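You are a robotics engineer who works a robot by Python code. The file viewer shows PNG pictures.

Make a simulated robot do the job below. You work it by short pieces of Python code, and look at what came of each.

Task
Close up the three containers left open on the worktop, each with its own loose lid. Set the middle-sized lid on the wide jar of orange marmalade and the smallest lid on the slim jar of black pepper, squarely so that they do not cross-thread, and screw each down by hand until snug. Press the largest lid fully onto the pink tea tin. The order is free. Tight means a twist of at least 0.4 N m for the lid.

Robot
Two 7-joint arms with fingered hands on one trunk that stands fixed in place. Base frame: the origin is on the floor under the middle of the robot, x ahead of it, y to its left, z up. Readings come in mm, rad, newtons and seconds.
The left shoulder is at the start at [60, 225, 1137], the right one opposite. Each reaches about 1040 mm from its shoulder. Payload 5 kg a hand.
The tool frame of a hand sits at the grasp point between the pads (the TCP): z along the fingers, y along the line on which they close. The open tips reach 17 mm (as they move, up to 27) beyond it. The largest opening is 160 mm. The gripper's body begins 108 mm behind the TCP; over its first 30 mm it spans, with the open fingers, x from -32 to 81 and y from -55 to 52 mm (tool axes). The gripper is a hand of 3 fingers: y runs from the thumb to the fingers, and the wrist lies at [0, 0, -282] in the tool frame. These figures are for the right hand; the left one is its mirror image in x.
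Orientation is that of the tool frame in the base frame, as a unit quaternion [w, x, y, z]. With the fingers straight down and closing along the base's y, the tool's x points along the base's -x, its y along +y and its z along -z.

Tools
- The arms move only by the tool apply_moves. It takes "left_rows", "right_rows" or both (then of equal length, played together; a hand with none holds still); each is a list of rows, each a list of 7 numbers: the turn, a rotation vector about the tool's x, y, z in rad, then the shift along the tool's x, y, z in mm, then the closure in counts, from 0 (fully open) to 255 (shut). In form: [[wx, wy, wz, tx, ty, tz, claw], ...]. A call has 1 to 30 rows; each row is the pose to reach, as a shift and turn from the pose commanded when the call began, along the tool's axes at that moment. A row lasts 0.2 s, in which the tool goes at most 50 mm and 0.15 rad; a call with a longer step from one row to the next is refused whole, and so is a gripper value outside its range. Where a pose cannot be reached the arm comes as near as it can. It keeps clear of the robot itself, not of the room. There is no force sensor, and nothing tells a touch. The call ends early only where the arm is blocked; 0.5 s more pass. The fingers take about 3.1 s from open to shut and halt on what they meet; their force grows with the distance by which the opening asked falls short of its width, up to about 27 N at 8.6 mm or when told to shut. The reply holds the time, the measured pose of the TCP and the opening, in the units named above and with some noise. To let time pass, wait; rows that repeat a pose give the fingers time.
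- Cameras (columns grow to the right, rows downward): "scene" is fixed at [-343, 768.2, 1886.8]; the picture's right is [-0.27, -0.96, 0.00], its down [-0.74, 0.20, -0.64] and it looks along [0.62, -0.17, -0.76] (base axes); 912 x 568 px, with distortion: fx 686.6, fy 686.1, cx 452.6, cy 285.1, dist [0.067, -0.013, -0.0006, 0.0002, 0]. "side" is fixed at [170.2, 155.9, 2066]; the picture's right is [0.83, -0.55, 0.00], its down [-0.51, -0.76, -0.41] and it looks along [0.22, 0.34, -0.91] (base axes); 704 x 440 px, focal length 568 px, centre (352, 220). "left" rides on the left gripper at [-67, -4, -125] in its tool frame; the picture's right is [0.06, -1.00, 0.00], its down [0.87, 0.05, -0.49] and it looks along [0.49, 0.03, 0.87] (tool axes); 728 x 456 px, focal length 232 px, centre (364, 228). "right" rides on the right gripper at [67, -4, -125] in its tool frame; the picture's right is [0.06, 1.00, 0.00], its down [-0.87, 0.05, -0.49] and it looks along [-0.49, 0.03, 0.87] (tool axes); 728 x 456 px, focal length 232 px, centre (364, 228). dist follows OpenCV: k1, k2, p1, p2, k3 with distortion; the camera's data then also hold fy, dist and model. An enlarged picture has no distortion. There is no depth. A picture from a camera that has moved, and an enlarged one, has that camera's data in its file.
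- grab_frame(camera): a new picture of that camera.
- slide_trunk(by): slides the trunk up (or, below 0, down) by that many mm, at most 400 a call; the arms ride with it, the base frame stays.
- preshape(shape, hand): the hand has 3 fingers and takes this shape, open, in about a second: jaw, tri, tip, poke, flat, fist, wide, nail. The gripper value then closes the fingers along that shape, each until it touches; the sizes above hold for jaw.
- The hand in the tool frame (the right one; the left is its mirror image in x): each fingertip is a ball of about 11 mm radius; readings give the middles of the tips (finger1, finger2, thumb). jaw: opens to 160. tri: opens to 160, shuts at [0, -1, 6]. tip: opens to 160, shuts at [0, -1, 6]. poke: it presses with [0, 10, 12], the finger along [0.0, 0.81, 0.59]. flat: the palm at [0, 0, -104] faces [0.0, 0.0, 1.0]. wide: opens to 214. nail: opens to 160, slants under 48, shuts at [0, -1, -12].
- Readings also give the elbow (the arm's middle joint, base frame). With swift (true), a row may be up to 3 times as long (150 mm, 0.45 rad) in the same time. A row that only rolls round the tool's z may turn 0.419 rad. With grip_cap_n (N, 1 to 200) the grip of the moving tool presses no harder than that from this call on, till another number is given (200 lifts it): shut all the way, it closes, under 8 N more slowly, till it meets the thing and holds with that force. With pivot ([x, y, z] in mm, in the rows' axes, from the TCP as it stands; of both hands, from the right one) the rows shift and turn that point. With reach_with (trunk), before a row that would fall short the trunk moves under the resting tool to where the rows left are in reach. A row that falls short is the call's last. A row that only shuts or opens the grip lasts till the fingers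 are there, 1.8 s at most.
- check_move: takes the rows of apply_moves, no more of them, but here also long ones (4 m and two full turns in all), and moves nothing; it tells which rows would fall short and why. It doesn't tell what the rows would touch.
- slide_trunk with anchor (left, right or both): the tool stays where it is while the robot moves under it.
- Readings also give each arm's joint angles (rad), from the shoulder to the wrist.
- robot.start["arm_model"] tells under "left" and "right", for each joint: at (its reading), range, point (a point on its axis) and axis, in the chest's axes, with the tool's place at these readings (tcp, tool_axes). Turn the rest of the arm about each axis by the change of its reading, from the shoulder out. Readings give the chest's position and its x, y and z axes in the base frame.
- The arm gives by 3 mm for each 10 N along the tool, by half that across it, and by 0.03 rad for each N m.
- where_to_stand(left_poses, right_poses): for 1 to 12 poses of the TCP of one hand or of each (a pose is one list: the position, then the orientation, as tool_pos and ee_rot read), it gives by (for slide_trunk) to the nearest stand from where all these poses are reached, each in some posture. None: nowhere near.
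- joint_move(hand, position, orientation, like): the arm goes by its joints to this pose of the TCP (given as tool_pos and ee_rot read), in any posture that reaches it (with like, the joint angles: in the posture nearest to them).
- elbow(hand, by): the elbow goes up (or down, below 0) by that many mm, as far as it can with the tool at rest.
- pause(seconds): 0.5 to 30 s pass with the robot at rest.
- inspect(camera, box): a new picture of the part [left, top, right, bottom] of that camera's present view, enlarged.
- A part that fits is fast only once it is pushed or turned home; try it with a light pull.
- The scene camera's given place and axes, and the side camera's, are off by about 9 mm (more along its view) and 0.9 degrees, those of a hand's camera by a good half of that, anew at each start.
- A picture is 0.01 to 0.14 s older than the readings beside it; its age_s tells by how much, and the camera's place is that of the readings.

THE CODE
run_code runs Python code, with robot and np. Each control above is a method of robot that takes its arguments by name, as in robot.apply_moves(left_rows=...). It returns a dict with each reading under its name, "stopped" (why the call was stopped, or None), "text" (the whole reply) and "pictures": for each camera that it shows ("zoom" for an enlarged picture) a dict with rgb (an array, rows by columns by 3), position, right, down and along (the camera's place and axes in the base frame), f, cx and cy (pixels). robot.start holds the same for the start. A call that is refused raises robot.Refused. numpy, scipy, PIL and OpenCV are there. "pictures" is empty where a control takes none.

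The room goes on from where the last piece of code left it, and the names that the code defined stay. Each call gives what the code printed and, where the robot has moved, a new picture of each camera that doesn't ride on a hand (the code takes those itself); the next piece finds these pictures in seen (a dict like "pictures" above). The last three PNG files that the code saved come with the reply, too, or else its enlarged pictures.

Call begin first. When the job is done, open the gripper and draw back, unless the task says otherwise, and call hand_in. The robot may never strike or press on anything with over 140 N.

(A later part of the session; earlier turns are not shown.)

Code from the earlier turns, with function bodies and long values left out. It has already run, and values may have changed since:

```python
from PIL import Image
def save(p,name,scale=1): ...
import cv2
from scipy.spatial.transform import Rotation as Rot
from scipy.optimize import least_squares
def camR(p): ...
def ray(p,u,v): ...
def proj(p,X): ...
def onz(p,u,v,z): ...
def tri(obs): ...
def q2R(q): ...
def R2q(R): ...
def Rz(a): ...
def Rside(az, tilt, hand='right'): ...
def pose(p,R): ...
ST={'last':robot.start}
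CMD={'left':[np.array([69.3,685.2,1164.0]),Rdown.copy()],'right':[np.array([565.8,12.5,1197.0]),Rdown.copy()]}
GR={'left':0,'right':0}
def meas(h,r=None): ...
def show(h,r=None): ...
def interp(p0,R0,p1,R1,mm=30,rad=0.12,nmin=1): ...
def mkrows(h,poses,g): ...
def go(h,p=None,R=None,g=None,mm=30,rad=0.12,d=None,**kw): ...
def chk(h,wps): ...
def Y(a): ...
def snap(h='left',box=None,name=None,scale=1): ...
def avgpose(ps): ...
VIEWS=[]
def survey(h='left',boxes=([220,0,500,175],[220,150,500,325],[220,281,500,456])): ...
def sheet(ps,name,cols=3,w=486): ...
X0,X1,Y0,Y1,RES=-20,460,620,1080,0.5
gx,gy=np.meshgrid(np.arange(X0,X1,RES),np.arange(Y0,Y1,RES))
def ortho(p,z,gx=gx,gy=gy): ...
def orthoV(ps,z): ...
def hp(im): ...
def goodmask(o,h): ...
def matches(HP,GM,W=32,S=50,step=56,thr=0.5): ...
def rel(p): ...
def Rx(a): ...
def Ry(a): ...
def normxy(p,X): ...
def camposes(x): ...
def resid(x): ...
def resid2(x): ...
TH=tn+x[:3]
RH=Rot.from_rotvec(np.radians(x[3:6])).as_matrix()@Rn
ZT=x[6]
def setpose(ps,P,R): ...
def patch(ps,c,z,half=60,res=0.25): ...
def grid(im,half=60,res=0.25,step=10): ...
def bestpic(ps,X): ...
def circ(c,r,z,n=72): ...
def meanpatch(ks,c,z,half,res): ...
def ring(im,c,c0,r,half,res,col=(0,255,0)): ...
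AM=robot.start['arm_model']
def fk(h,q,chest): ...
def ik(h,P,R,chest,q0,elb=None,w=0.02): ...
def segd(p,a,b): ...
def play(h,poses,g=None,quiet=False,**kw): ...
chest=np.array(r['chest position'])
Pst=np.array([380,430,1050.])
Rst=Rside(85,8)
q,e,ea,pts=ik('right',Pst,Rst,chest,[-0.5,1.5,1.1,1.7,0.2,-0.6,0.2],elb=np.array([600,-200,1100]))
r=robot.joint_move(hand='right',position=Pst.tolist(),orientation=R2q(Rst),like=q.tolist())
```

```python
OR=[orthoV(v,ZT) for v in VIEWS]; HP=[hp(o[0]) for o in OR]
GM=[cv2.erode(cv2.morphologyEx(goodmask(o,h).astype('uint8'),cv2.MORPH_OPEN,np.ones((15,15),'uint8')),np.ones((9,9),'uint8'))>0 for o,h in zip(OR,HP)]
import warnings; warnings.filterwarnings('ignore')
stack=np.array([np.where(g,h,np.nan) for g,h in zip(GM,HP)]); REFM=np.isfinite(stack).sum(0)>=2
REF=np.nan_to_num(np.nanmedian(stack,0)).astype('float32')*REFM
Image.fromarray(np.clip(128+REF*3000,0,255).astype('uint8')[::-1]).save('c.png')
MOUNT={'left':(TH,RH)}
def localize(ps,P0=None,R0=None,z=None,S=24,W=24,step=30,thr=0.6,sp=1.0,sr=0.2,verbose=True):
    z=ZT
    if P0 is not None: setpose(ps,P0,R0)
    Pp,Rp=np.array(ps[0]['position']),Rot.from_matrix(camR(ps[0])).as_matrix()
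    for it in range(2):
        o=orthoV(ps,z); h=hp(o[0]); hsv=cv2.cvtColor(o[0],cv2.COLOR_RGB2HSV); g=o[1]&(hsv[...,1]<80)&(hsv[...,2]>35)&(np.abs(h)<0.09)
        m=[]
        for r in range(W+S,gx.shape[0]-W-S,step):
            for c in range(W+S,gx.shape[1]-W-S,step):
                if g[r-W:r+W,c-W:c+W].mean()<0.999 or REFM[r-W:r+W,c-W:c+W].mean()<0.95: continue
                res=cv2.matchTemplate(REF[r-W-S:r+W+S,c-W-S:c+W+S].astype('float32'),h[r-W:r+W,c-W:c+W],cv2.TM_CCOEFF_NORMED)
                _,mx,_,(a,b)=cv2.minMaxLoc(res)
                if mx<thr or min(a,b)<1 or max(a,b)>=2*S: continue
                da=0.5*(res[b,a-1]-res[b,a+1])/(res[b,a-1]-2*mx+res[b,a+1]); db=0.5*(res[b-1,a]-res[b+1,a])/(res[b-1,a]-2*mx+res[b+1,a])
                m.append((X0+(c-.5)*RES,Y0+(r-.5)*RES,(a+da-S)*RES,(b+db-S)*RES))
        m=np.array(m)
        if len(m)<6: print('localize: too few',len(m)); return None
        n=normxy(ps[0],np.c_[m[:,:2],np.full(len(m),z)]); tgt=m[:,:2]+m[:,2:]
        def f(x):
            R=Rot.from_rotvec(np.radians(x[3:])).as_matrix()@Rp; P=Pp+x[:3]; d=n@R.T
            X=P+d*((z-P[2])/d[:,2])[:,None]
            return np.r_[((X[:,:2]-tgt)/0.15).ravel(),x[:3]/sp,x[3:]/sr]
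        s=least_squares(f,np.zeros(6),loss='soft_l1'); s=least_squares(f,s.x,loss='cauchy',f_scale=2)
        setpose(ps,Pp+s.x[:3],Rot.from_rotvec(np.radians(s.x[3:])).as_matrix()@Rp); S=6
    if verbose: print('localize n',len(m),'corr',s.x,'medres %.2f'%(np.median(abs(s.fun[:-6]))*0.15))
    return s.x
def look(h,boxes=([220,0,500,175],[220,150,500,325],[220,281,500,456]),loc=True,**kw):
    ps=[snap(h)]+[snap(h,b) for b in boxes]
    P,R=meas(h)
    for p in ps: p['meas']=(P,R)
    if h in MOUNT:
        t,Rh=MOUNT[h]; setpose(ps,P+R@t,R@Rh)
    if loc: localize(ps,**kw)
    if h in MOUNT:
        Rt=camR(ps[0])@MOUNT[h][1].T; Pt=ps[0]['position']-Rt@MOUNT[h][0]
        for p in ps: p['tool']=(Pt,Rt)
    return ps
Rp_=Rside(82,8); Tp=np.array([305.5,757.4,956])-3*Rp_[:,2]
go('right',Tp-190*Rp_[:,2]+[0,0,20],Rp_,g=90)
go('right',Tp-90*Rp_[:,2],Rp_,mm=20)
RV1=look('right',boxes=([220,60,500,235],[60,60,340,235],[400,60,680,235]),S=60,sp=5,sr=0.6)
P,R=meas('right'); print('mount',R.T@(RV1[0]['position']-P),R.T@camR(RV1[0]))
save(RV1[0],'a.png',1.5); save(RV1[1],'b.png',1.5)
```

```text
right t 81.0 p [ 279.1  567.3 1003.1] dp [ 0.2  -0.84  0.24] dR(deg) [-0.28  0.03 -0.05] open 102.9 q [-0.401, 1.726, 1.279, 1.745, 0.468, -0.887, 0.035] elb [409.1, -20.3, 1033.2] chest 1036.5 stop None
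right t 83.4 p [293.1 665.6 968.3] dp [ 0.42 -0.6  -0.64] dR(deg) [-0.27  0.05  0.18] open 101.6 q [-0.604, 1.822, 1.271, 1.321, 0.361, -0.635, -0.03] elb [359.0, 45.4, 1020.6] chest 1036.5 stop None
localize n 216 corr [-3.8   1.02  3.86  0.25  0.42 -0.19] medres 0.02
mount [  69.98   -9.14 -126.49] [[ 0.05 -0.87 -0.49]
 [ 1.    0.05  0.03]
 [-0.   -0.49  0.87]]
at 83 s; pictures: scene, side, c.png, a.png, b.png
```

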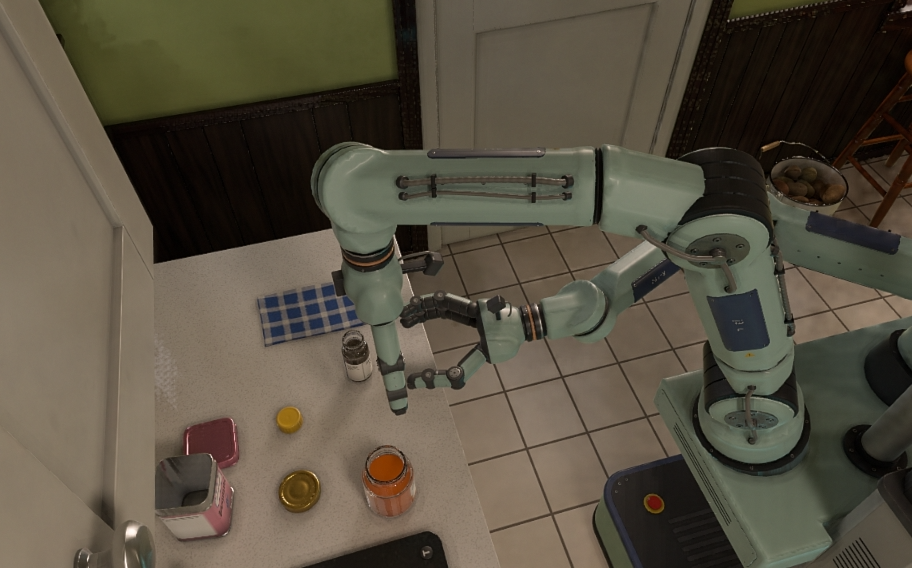

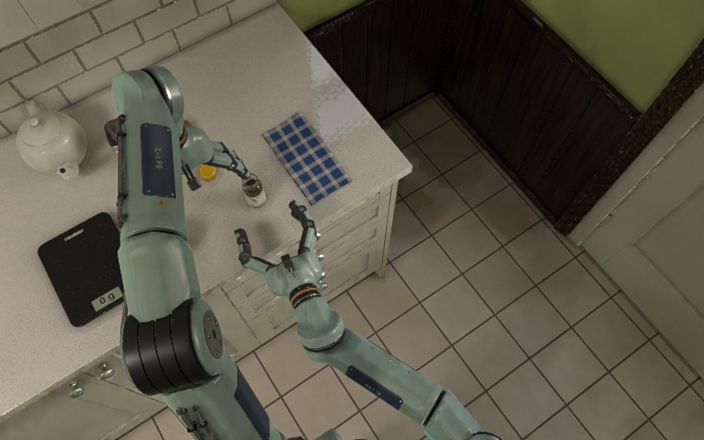

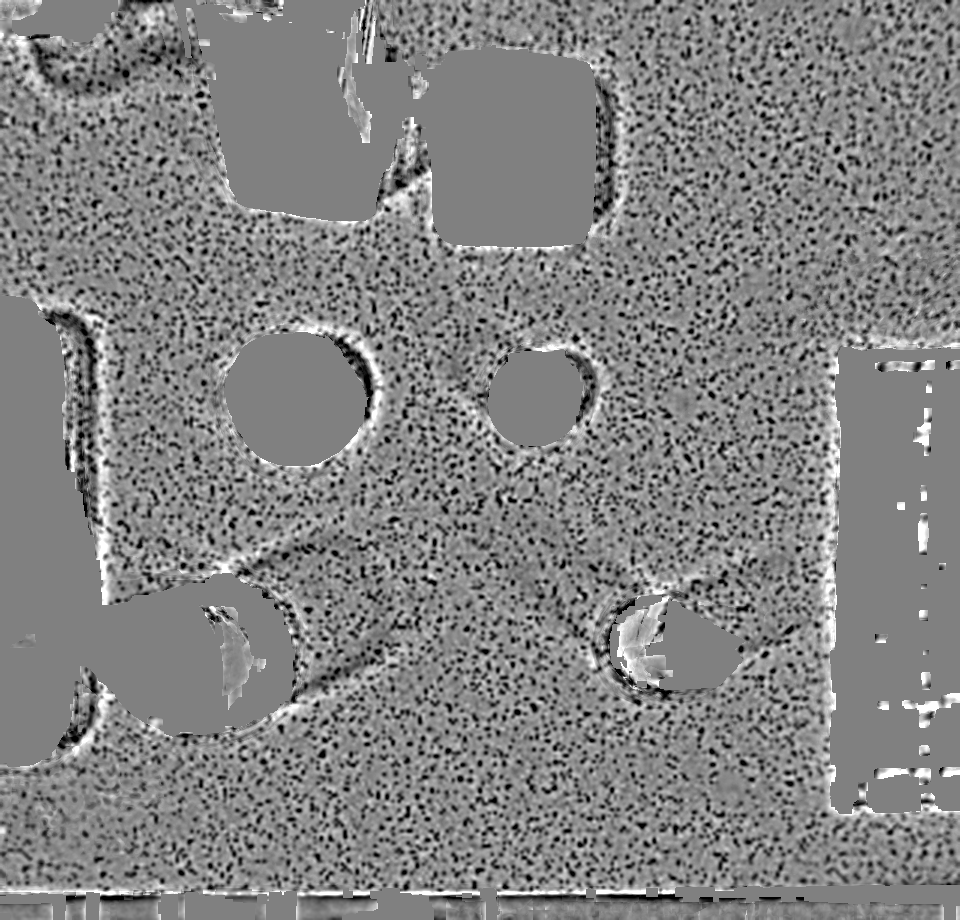

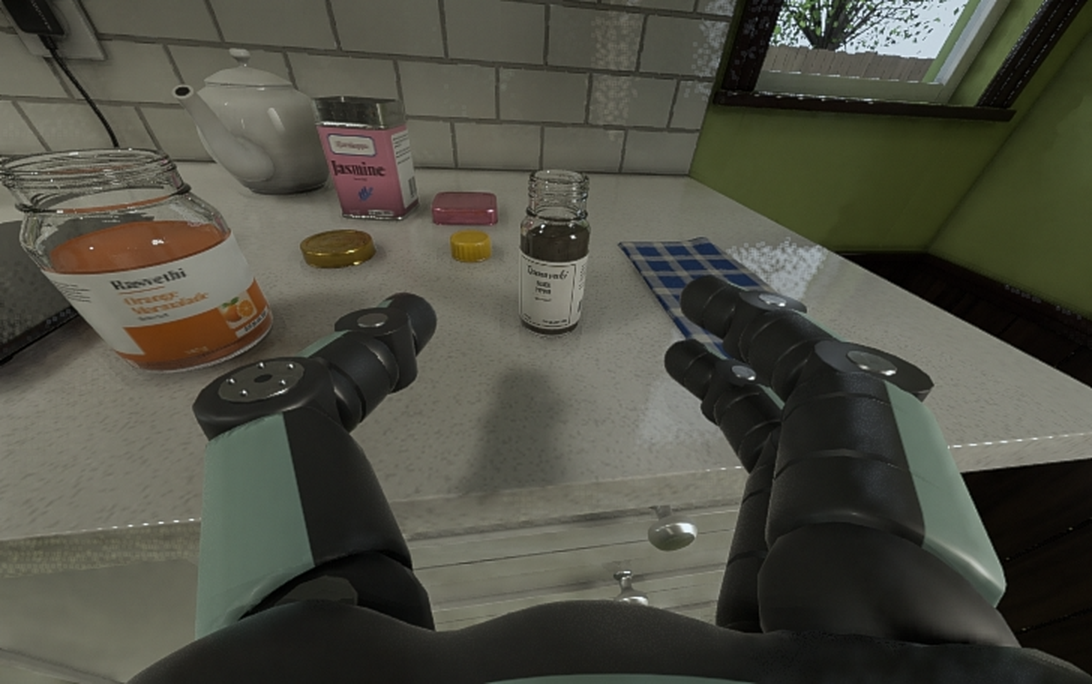

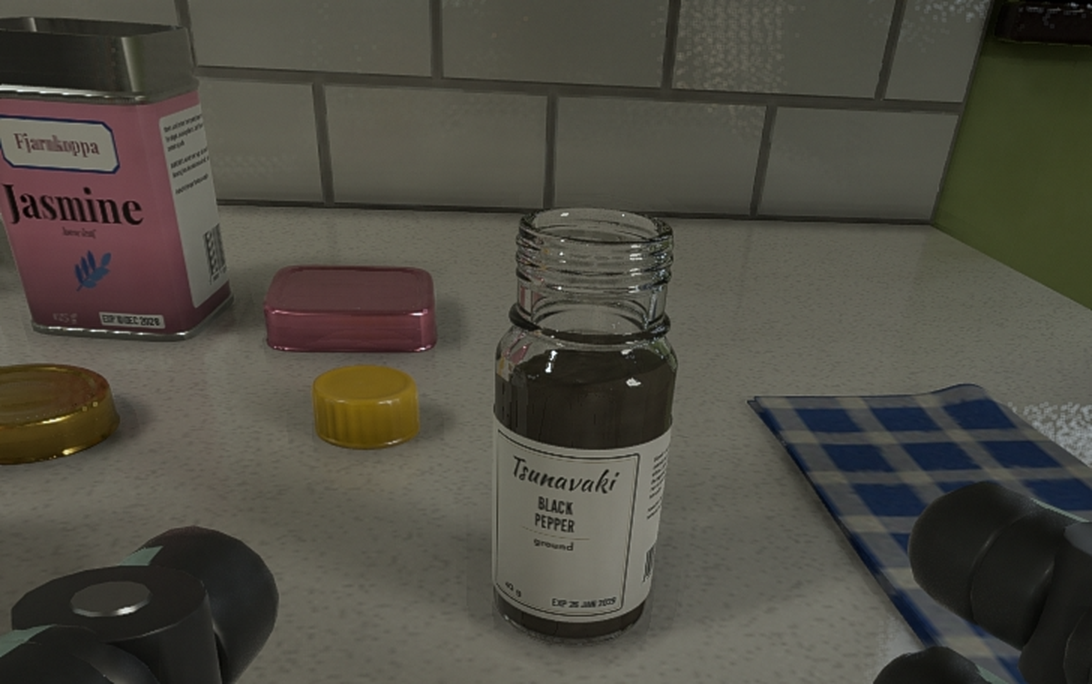

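```python
P,R=meas('right'); P=(P+CMD['right'][0])/2
MOUNT['right']=(R.T@(RV1[0]['position']-P),R.T@camR(RV1[0]))
def over(p,curves,scale=2,cols=None,crop=None):
    im=cv2.resize(np.asarray(p['rgb']).astype('uint8'),None,fx=scale,fy=scale,interpolation=cv2.INTER_CUBIC)
    im=np.clip(im.astype('float32')*(110/max(60,np.median(im))),0,255).astype('uint8')
    for i,C in enumerate(curves):
        col=(cols[i] if cols else [(0,255,0),(0,255,255),(255,0,255),(255,0,0)][i%4])
        for u,v in proj(p,C)*scale-.5:
            if abs(u)<1e4 and abs(v)<1e4: cv2.circle(im,(int(u*8),int(v*8)),10,col,-1,cv2.LINE_AA,3)
    return im
def zoomat(ps,X,half,h=None):
    # enlarged picture around world points, with the pose of the set ps
    h=h or ps[0]['cam']; u,v=proj(ps[0],X).mean(0); W,H=ps[0]['rgb'].shape[1],ps[0]['rgb'].shape[0]; hv=half*H/W
    u=np.clip(u,half,W-half); v=np.clip(v,hv,H-hv)
    p=snap(h,[u-half,v-hv,u+half,v+hv]); setpose([p],np.array(ps[0]['position']),camR(ps[0])); return p
def S(im,name): Image.fromarray(im).save(name)
PEP=np.array([305.5,757.4]);MAR=np.array([89,752.3]);YEL=np.array([246.3,878.7]);GOL=np.array([127.7,879.])
p=zoomat(RV1,[[*PEP,965]],100); S(over(p,[circ(PEP,16.2,1012,36),circ(PEP,20.5,916,36),circ(PEP,20.5,980,36)]),'a.png')
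p=zoomat(RV1,[[*GOL,920],[*YEL,920]],80); S(over(p,[circ(YEL,18.5,931.5,36),circ(YEL,18.5,ZT,36),circ(GOL,29,926.5,48),circ(GOL,29,ZT,48)]),'b.png')
p=zoomat(RV1,[[*MAR,965]],140); S(over(p,[circ(MAR,26.8,1015,48),circ(MAR,36,916,48),circ(MAR,36,980,48)]),'c.png')
```

```text
at 83 s; pictures: a.png, b.png, c.png
```

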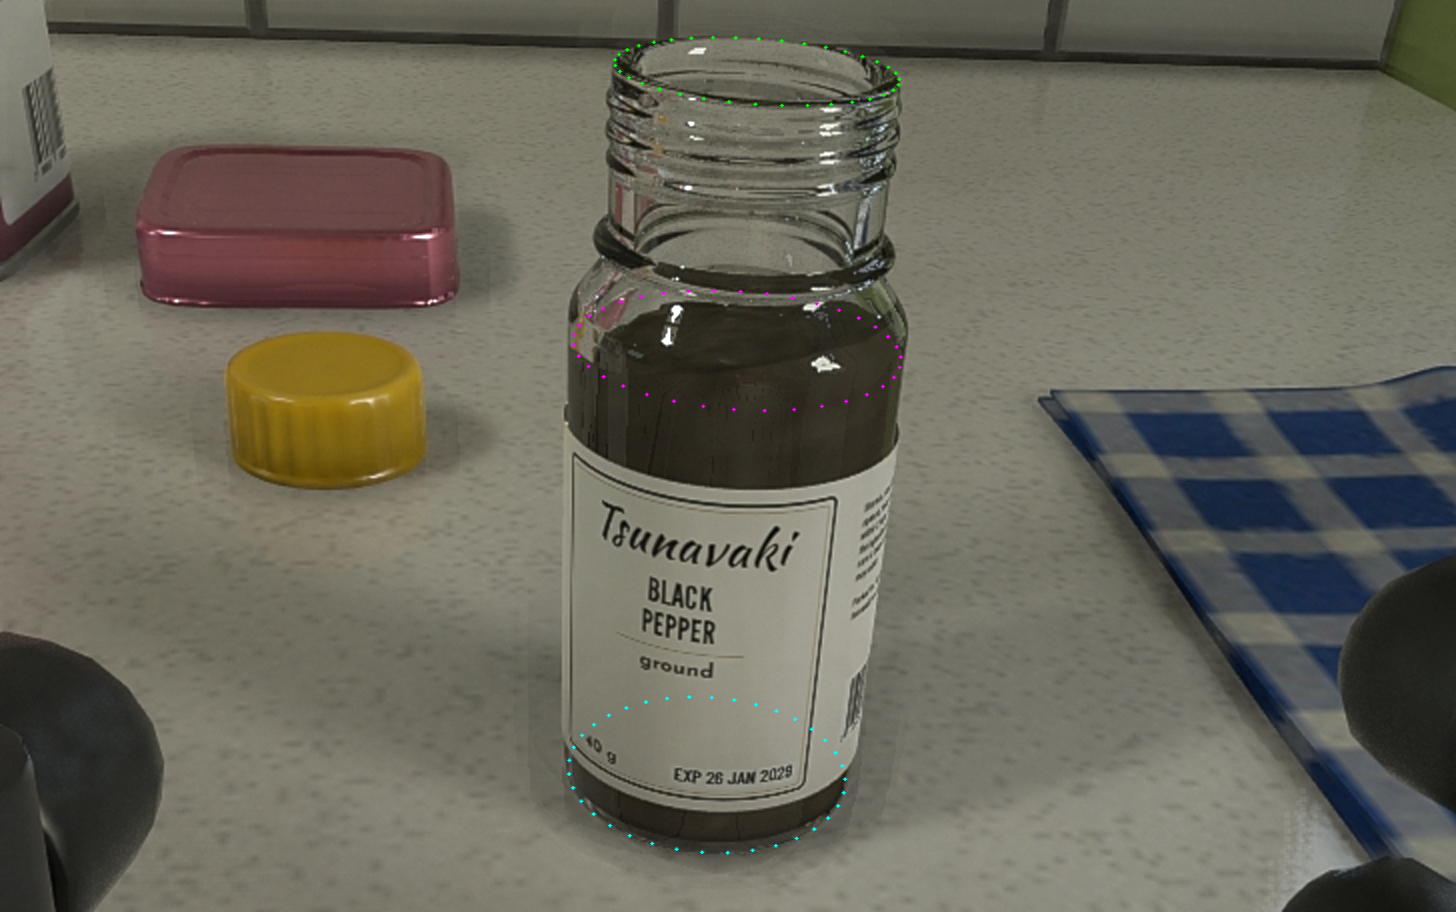

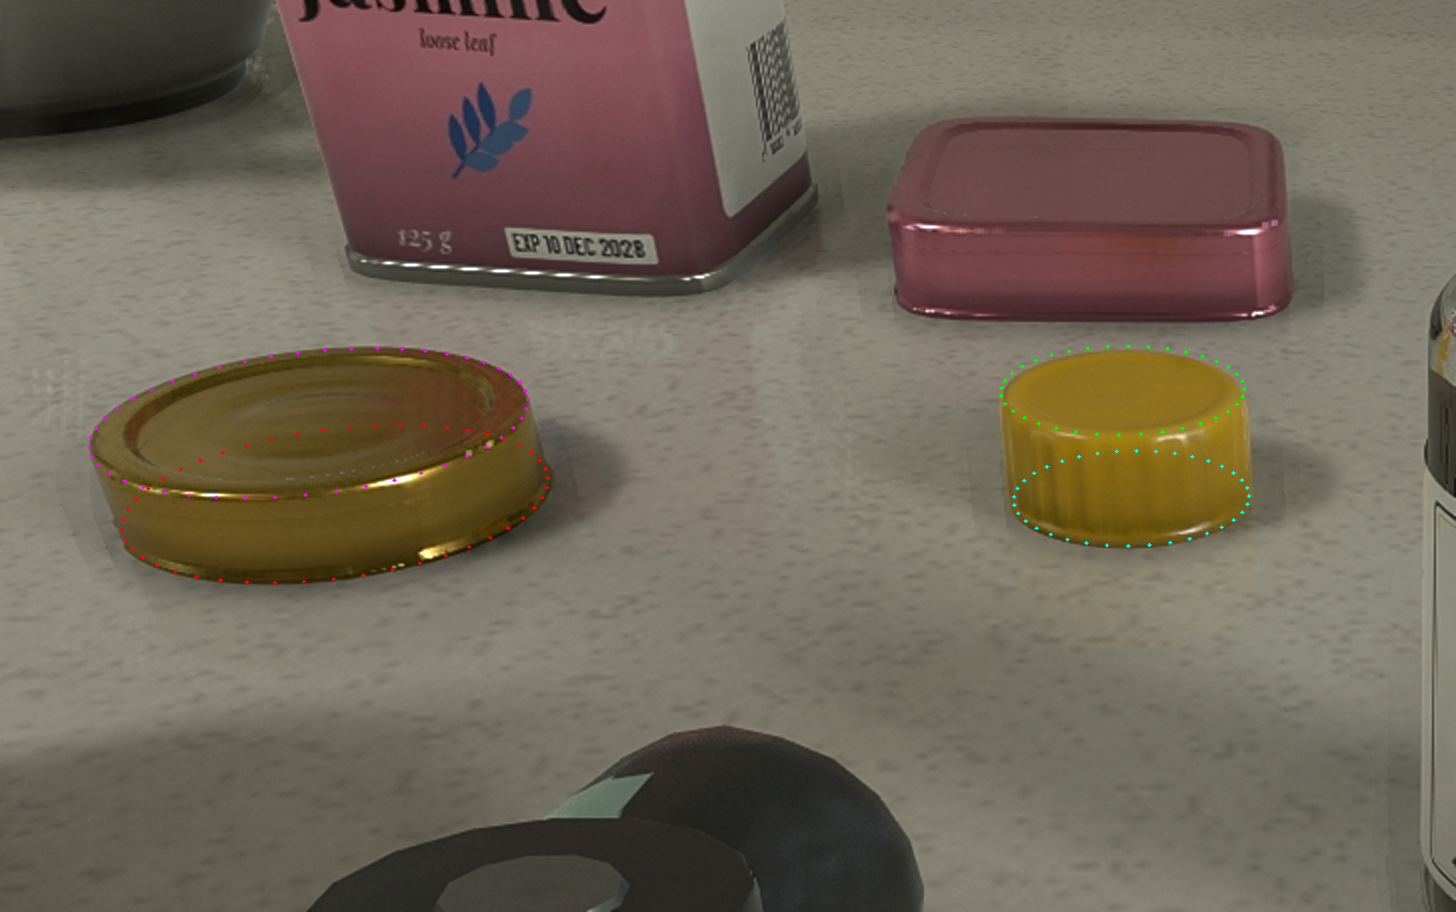

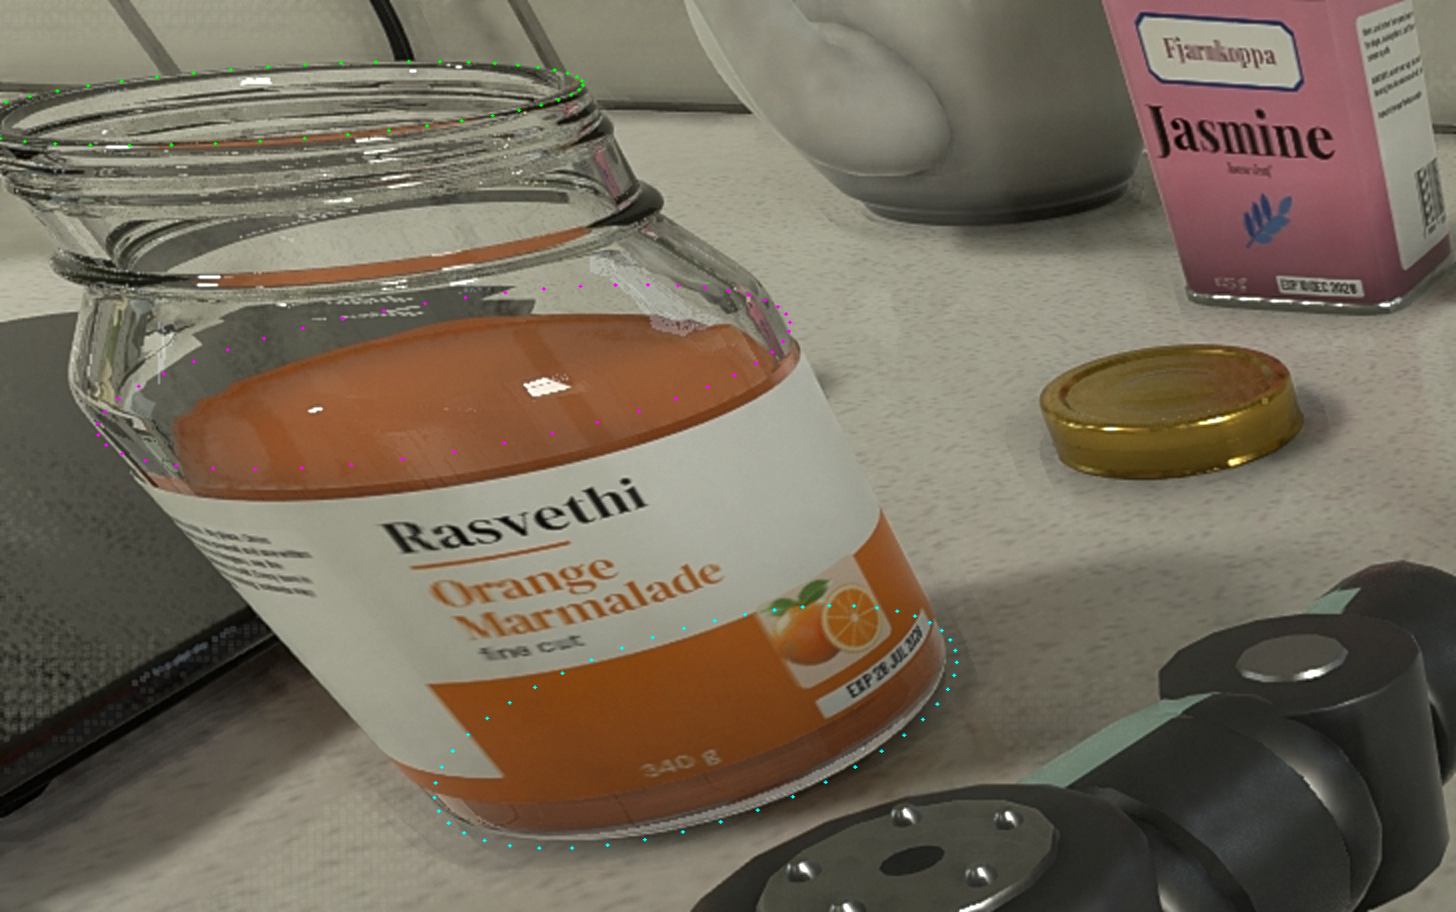

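```python
Tp=np.array([*PEP,956])-4*Rp_[:,2]+0.7*Rp_[:,1]
go('right',Tp-40*Rp_[:,2],Rp_,g=130,mm=15)
go('right',Tp,Rp_,mm=10)
r=go('right',g=168); print(r['right_fingertips'])
RV2=look('right',boxes=([220,60,500,235],[60,60,340,235],[400,60,680,235]))
P,R=RV2[0]['tool']; print('jar in tool',R.T@(np.array([*PEP,956])-P))
save(RV2[0],'a.png',1.5)
```

```text
right t 84.7 p [299.7 714.4 963.6] dp [-0.43  0.25  1.48] dR(deg) [-0.27  0.05  0.18] open 64.6 q [-0.75, 1.836, 1.255, 1.047, 0.347, -0.471, -0.052] elb [316.9, 86.9, 1024.1] chest 1036.5 stop None
right t 86.0 p [305.4 753.9 957.5] dp [-0.24  0.52  0.94] dR(deg) [-0.27  0.05  0.18] open 78.4 q [-0.916, 1.855, 1.21, 0.73, 0.368, -0.276, -0.089] elb [262.9, 123.7, 1030.5] chest 1036.5 stop None
right t 87.5 p [305.3 753.8 957.6] dp [-0.34  0.42  1.04] dR(deg) [-0.27  0.05  0.18] open 53.5 q [-0.916, 1.855, 1.21, 0.731, 0.368, -0.279, -0.087] elb [264.2, 124.7, 1030.2] chest 1036.5 stop None
[[15.0, 37.9, 7.6], [-14.6, 37.7, 7.3], [-0.3, -38.8, 4.5]]
localize n 139 corr [-1.94 -0.34  0.86 -0.01 -0.    0.  ] medres 0.02
jar in tool [-1.81  1.58  4.52]
at 87 s; pictures: scene, side, a.png
```

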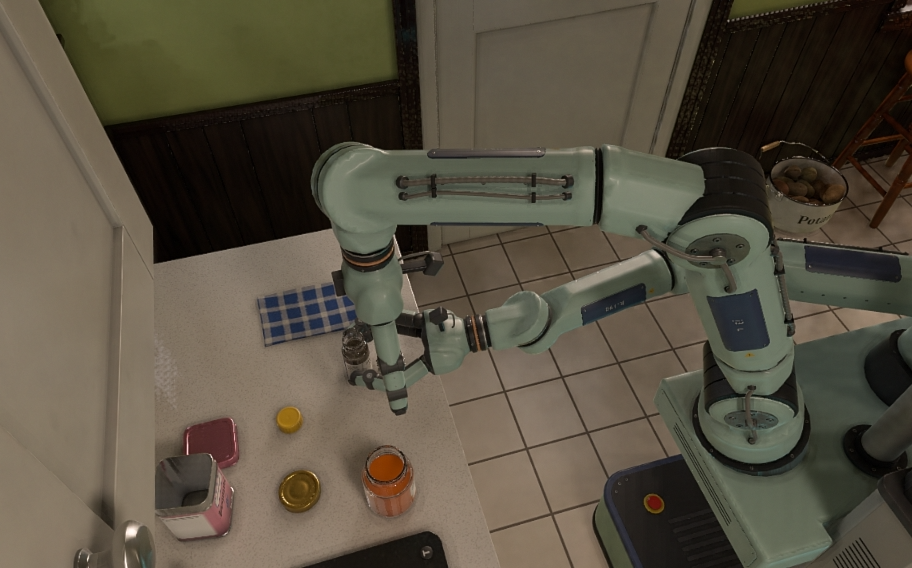

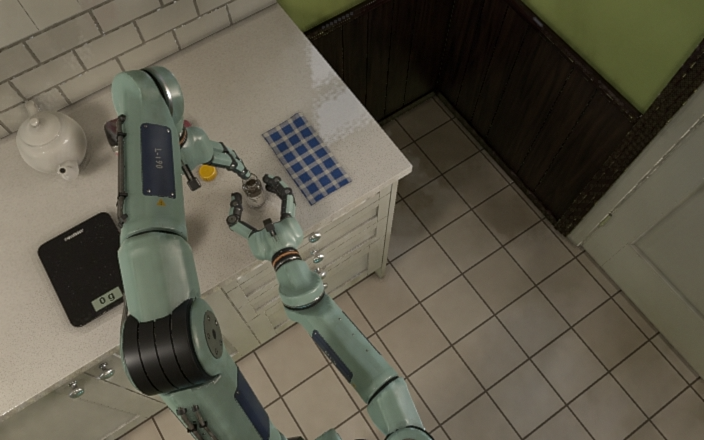

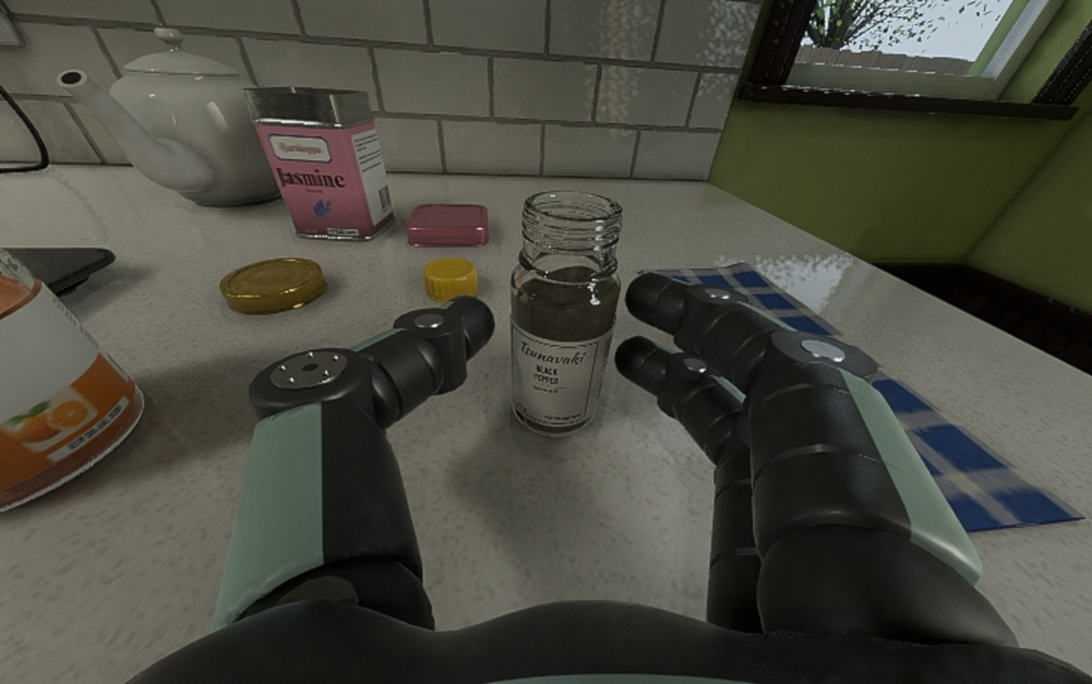

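```python
go('right',d=1.2*Rp_[:,1])
r=play('right',[tuple(CMD['right'])]*2,255,grip_cap_n=4); print(r['right_fingertips'])
r=robot.pause(seconds=1); ST['last']=r; show('right'); print(r['right_fingertips'])
RV3=look('right',boxes=([220,60,500,235],[60,60,340,235],[400,60,680,235]))
p=zoomat(RV3,[[*PEP,975]],140); S(over(p,[circ(PEP,16.2,1012,36),circ(PEP,20.5,916,36),circ(PEP,21,980,36)],1.5),'a.png')
r=play('right',[tuple(CMD['right'])]*2,255,grip_cap_n=12); print(r['right_fingertips'])
r=play('right',[tuple(CMD['right'])]*2,255,grip_cap_n=200); print(r['right_fingertips'])
r=robot.pause(seconds=1); ST['last']=r; show('right'); print(r['right_fingertips'])
RV3=look('right',boxes=([220,60,500,235],[60,60,340,235],[400,60,680,235]))
p=zoomat(RV3,[[*PEP,975]],140); S(over(p,[circ(PEP,16.2,1012,36),circ(PEP,20.5,916,36),circ(PEP,21,980,36)],1.5),'b.png')
```

```text
right t 88.0 p [305.1 754.1 959. ] dp [-1.73  0.89  2.44] dR(deg) [-0.27  0.05  0.18] open 54.2 q [-0.916, 1.854, 1.206, 0.728, 0.37, -0.274, -0.089] elb [260.2, 125.0, 1033.2] chest 1036.5 stop None
right t 89.4 p [305.1 754.1 959. ] dp [-1.73  0.89  2.44] dR(deg) [-0.27  0.05  0.18] open 38.9 q [-0.916, 1.854, 1.206, 0.728, 0.372, -0.274, -0.089] elb [260.2, 125.0, 1033.2] chest 1036.5 stop None
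[[15.1, 30.1, 6.1], [-15.1, 30.8, 5.6], [0.1, -30.5, 5.4]]
right t 90.4 p [305.2 754.1 959. ] dp [-1.63  0.89  2.44] dR(deg) [-0.27  0.05  0.18] open 39.0 q [-0.916, 1.854, 1.206, 0.728, 0.372, -0.274, -0.089] elb [261.7, 122.2, 1031.4] chest 1036.5 stop None
[[15.1, 30.1, 6.1], [-15.1, 30.8, 5.6], [0.1, -30.5, 5.4]]
localize n 142 corr [-0.85 -0.61  0.11 -0.01 -0.    0.02] medres 0.02
right t 91.1 p [305.3 754.  959. ] dp [-1.53  0.79  2.44] dR(deg) [-0.27  0.05  0.18] open 36.7 q [-0.916, 1.854, 1.206, 0.728, 0.37, -0.276, -0.089] elb [261.7, 122.2, 1031.4] chest 1036.5 stop None
[[14.4, 29.7, 6.1], [-15.0, 29.1, 5.2], [0.1, -30.5, 5.4]]
right t 91.6 p [305.2 754.2 959. ] dp [-1.63  0.99  2.44] dR(deg) [-0.27  0.05  0.18] open 36.8 q [-0.916, 1.854, 1.206, 0.728, 0.372, -0.274, -0.089] elb [261.1, 123.6, 1032.0] chest 1036.5 stop None
[[14.4, 29.7, 6.1], [-15.0, 29.1, 5.2], [-0.8, -28.7, 4.0]]
right t 92.6 p [305.2 754.2 959. ] dp [-1.63  0.99  2.44] dR(deg) [-0.27  0.05  0.18] open 36.9 q [-0.916, 1.854, 1.206, 0.728, 0.372, -0.274, -0.089] elb [261.1, 123.6, 1032.0] chest 1036.5 stop None
[[14.4, 29.7, 6.1], [-15.0, 29.1, 5.2], [-0.8, -28.7, 4.0]]
localize n 137 corr [-0.88 -0.61  0.07 -0.01 -0.01  0.01] medres 0.02
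at 93 s; pictures: scene, side, a.png, b.png
```

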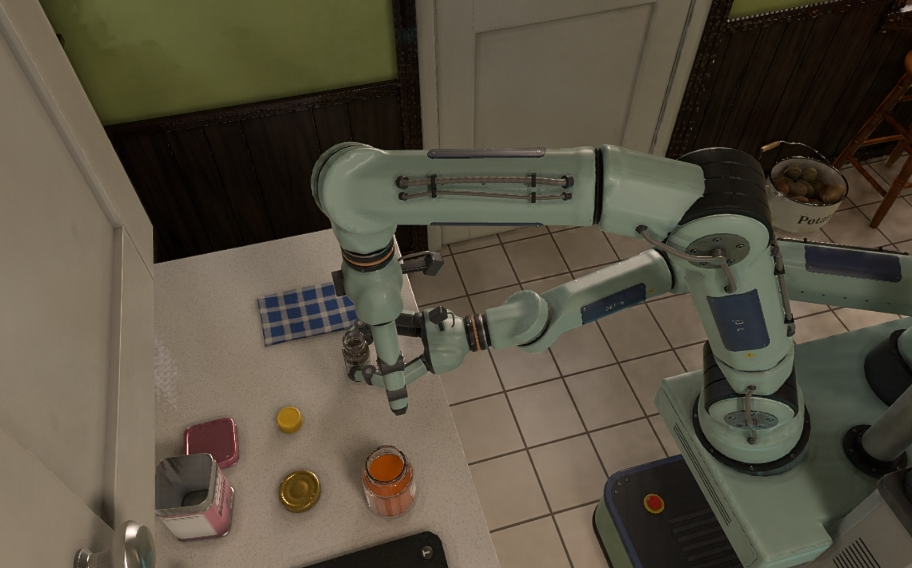

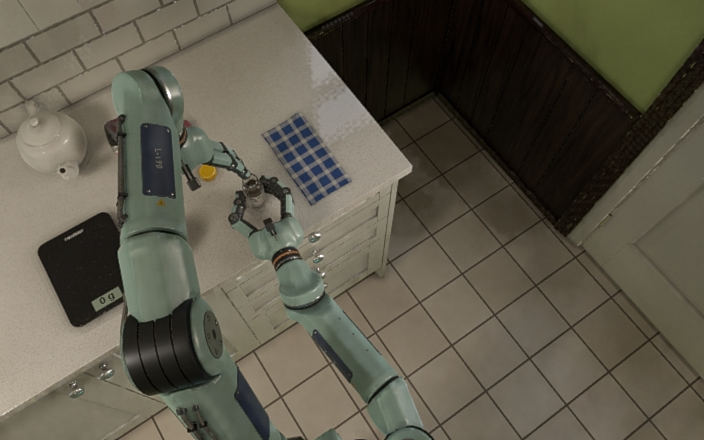

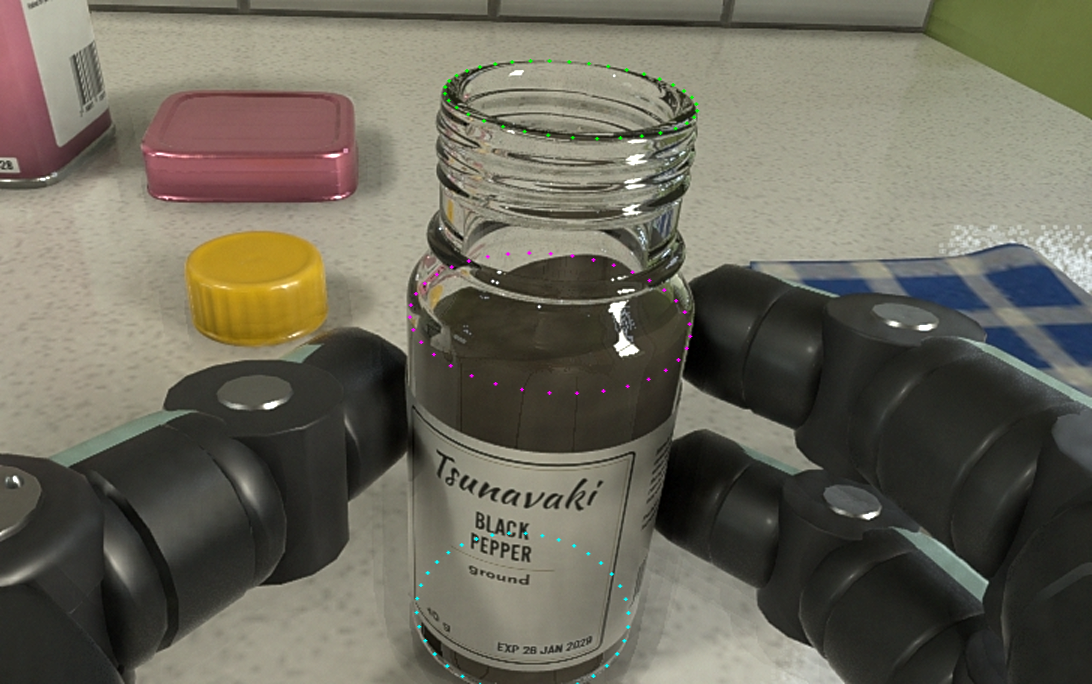

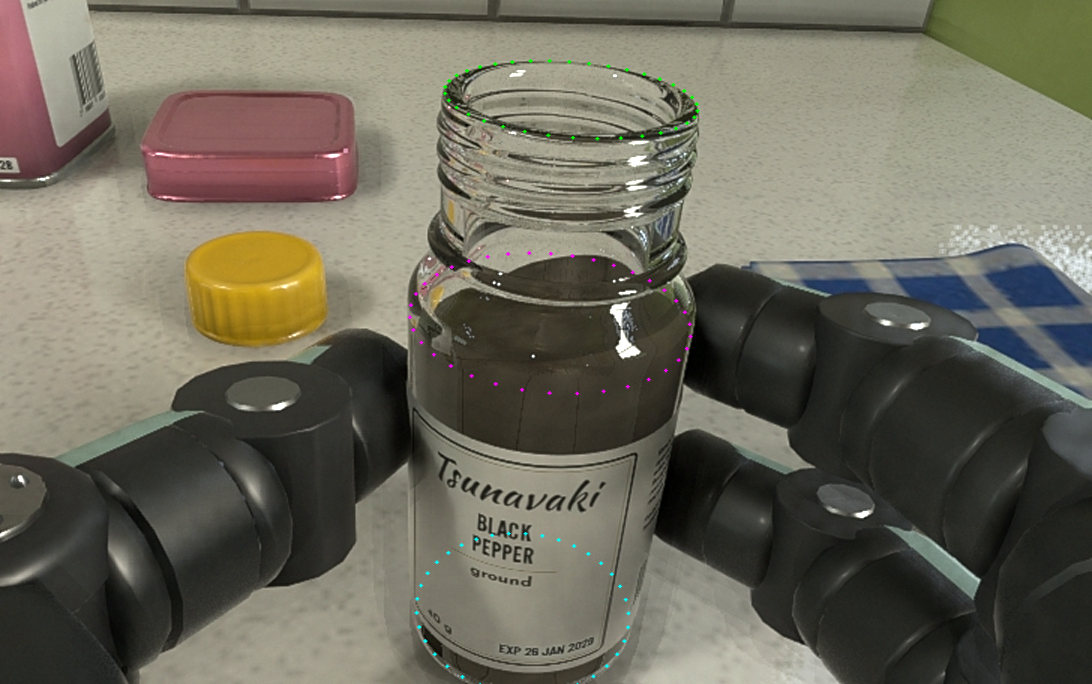

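```python
go('left',(215,800,1090),Y(0),g=100,rad=0.14)
go('left',(235,830,1070),Y(90),rad=0.14)
Rc=Y(90); Tc=np.array([*YEL,932.3])-1.6*Rc[:,1]
go('left',Tc+[0,0,90],Rc)
go('left',Tc+[0,0,25],Rc,mm=15)
r=go('left',g=165); print(r['left_fingertips'])
LV=look('left',boxes=([220,100,500,275],[220,0,500,175]))
P,R=LV[0]['tool']; print('tool by cam',P,P-CMD['left'][0],np.degrees(Rot.from_matrix(R@Rc.T).as_rotvec()))
S(over(LV[1],[circ(YEL,19,931,36)],1.5),'a.png')
p=zoomat(RV3,[[*YEL,940]],100); save(p,'b.png',1.5); show('right')
```

```text
left t 95.5 p [ 214.4  801.9 1089.7] dp [-0.6  1.9 -0.3] dR(deg) [-0.34 -0.11  0.23] open 95.8 q [1.134, 0.22, -0.124, 1.087, -0.653, 1.822, -0.258] elb [109.3, 466.1, 1358.1] chest 1036.0 stop None
left t 98.5 p [ 235.6  833.2 1070.9] dp [0.6 3.2 0.9] dR(deg) [-0.08  0.08  0.  ] open 95.8 q [0.991, 0.342, -0.356, 0.955, -0.56, 1.85, 1.253] elb [142.0, 486.2, 1329.3] chest 1036.0 stop None
left t 100.1 p [ 247.8  883.  1022.7] dp [-0.1  4.3  0.4] dR(deg) [0.   0.16 0.  ] open 95.8 q [1.077, 0.541, -0.354, 0.719, -0.51, 1.904, 1.194] elb [159.3, 537.8, 1270.6] chest 1036.0 stop None
left t 101.5 p [247.  882.7 958. ] dp [-0.9  4.   0.7] dR(deg) [-0.08  0.08  0.  ] open 95.8 q [1.098, 0.531, -0.286, 0.913, -0.436, 1.646, 1.323] elb [160.0, 539.6, 1273.3] chest 1037.8 stop None
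left t 103.1 p [246.9 882.8 958.2] dp [-1.   4.1  0.9] dR(deg) [-0.08  0.08  0.  ] open 56.2 q [1.098, 0.531, -0.286, 0.915, -0.436, 1.644, 1.323] elb [157.2, 537.9, 1273.6] chest 1037.8 stop None
[[-14.8, 39.0, 5.6], [14.6, 38.4, 5.8], [0.2, -39.0, 3.5]]
localize n 189 corr [-1.75 -2.93  2.67  0.02  0.03 -0.09] medres 0.02
tool by cam [244.98 879.92 960.84] [-2.92  1.22  3.54] [-0.06  0.11 -0.09]
right t 103.1 p [305.1 754.2 959. ] dp [-1.73  0.99  2.44] dR(deg) [-0.28  0.03 -0.05] open 36.9 q [-0.916, 1.855, 1.208, 0.728, 0.37, -0.274, -0.089] elb [262.6, 124.6, 1029.4] chest 1037.8 stop None
at 103 s; pictures: scene, side, a.png, b.png
```

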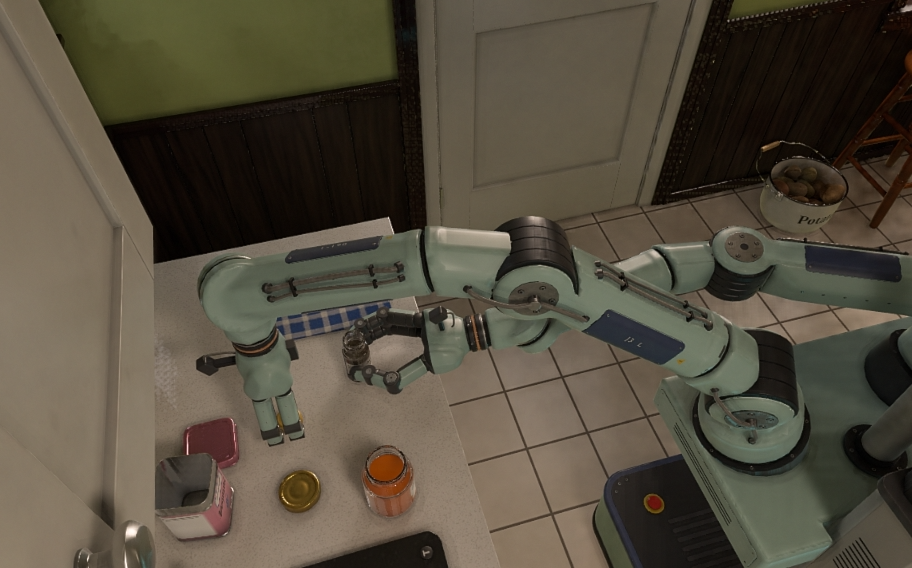

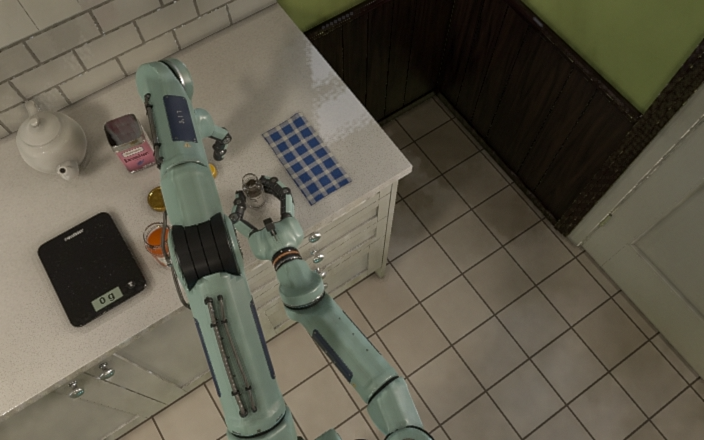

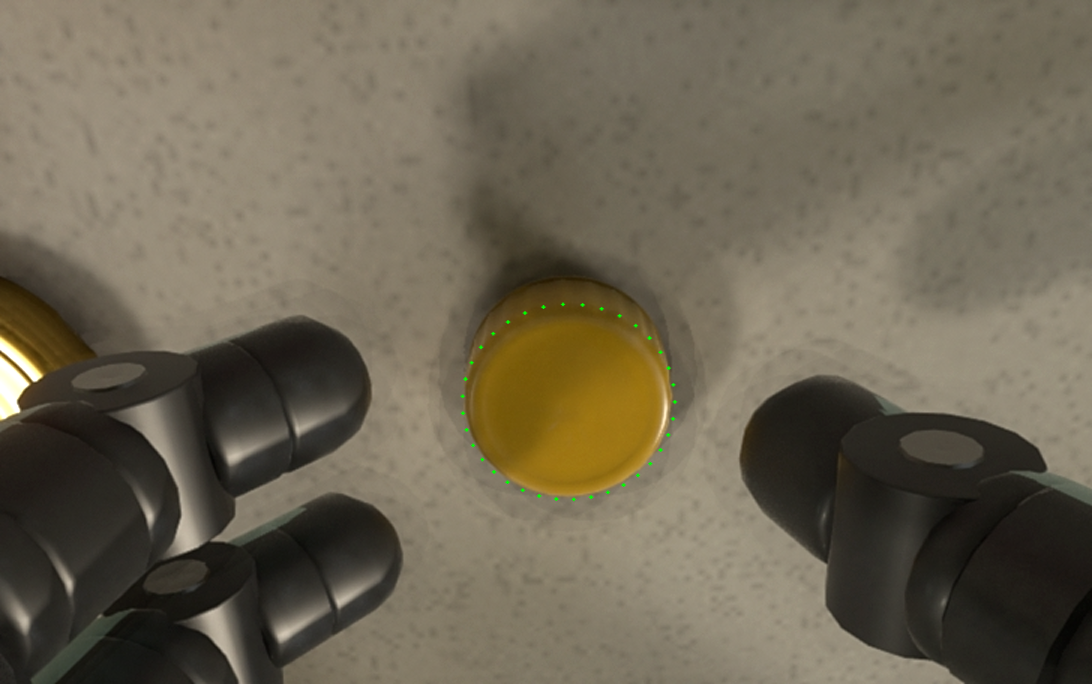

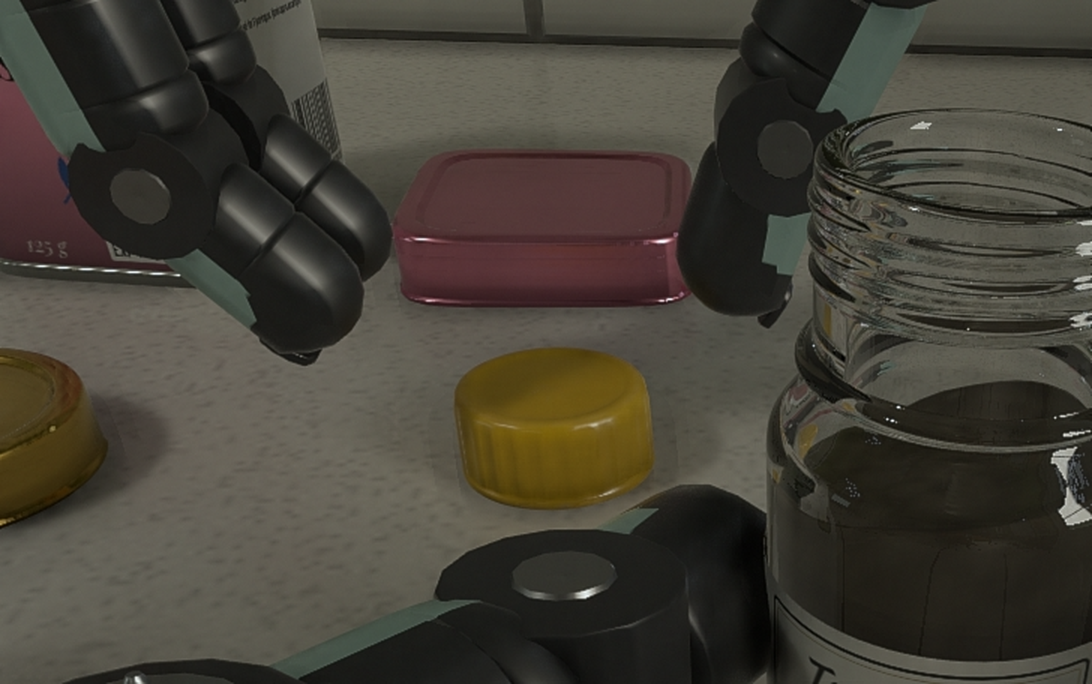

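```python
def ballc(p,C,r=11,n=30):
    d=np.array(C)-p['position']; d/=np.linalg.norm(d); a=np.cross(d,[0.3,0.2,1]); a/=np.linalg.norm(a); b=np.cross(d,a); t=np.linspace(0,2*np.pi,n,endpoint=False)
    return C+r*(np.outer(np.cos(t),a)+np.outer(np.sin(t),b))
tips=np.array([[-15,38.7,6.3],[15,38.7,6.3],[0,-39.5,4.6]])
P,R=LV[0]['tool']; Pm,Rm=meas('left')
S(over(LV[1],[ballc(LV[1],P+R@t) for t in tips],2,cols=[(0,255,0)]*3),'a.png')
S(over(p,[ballc(p,P+R@t) for t in tips]+[ballc(p,Pm+Rm@t) for t in tips]+[circ(YEL,19,931,36),circ(YEL,19,ZT,36)],2,cols=[(0,255,0)]*3+[(255,0,0)]*3+[(0,255,255)]*2),'b.png')
r=ST['last']; print(fk('left',r['left_joint angles'],np.array(r['chest position']))[0],r['left_tool_pos'],r['chest position'],r['chest axes'])
```

```text
[244.63 881.21 958.56] [246.9, 882.8, 958.2] [-1.1, 0.1, 1037.8] [[1.0, 0.0, 0.0], [0.0, 1.0, -0.0004], [0.0, 0.0004, 1.0]]
at 103 s; pictures: a.png, b.png
```

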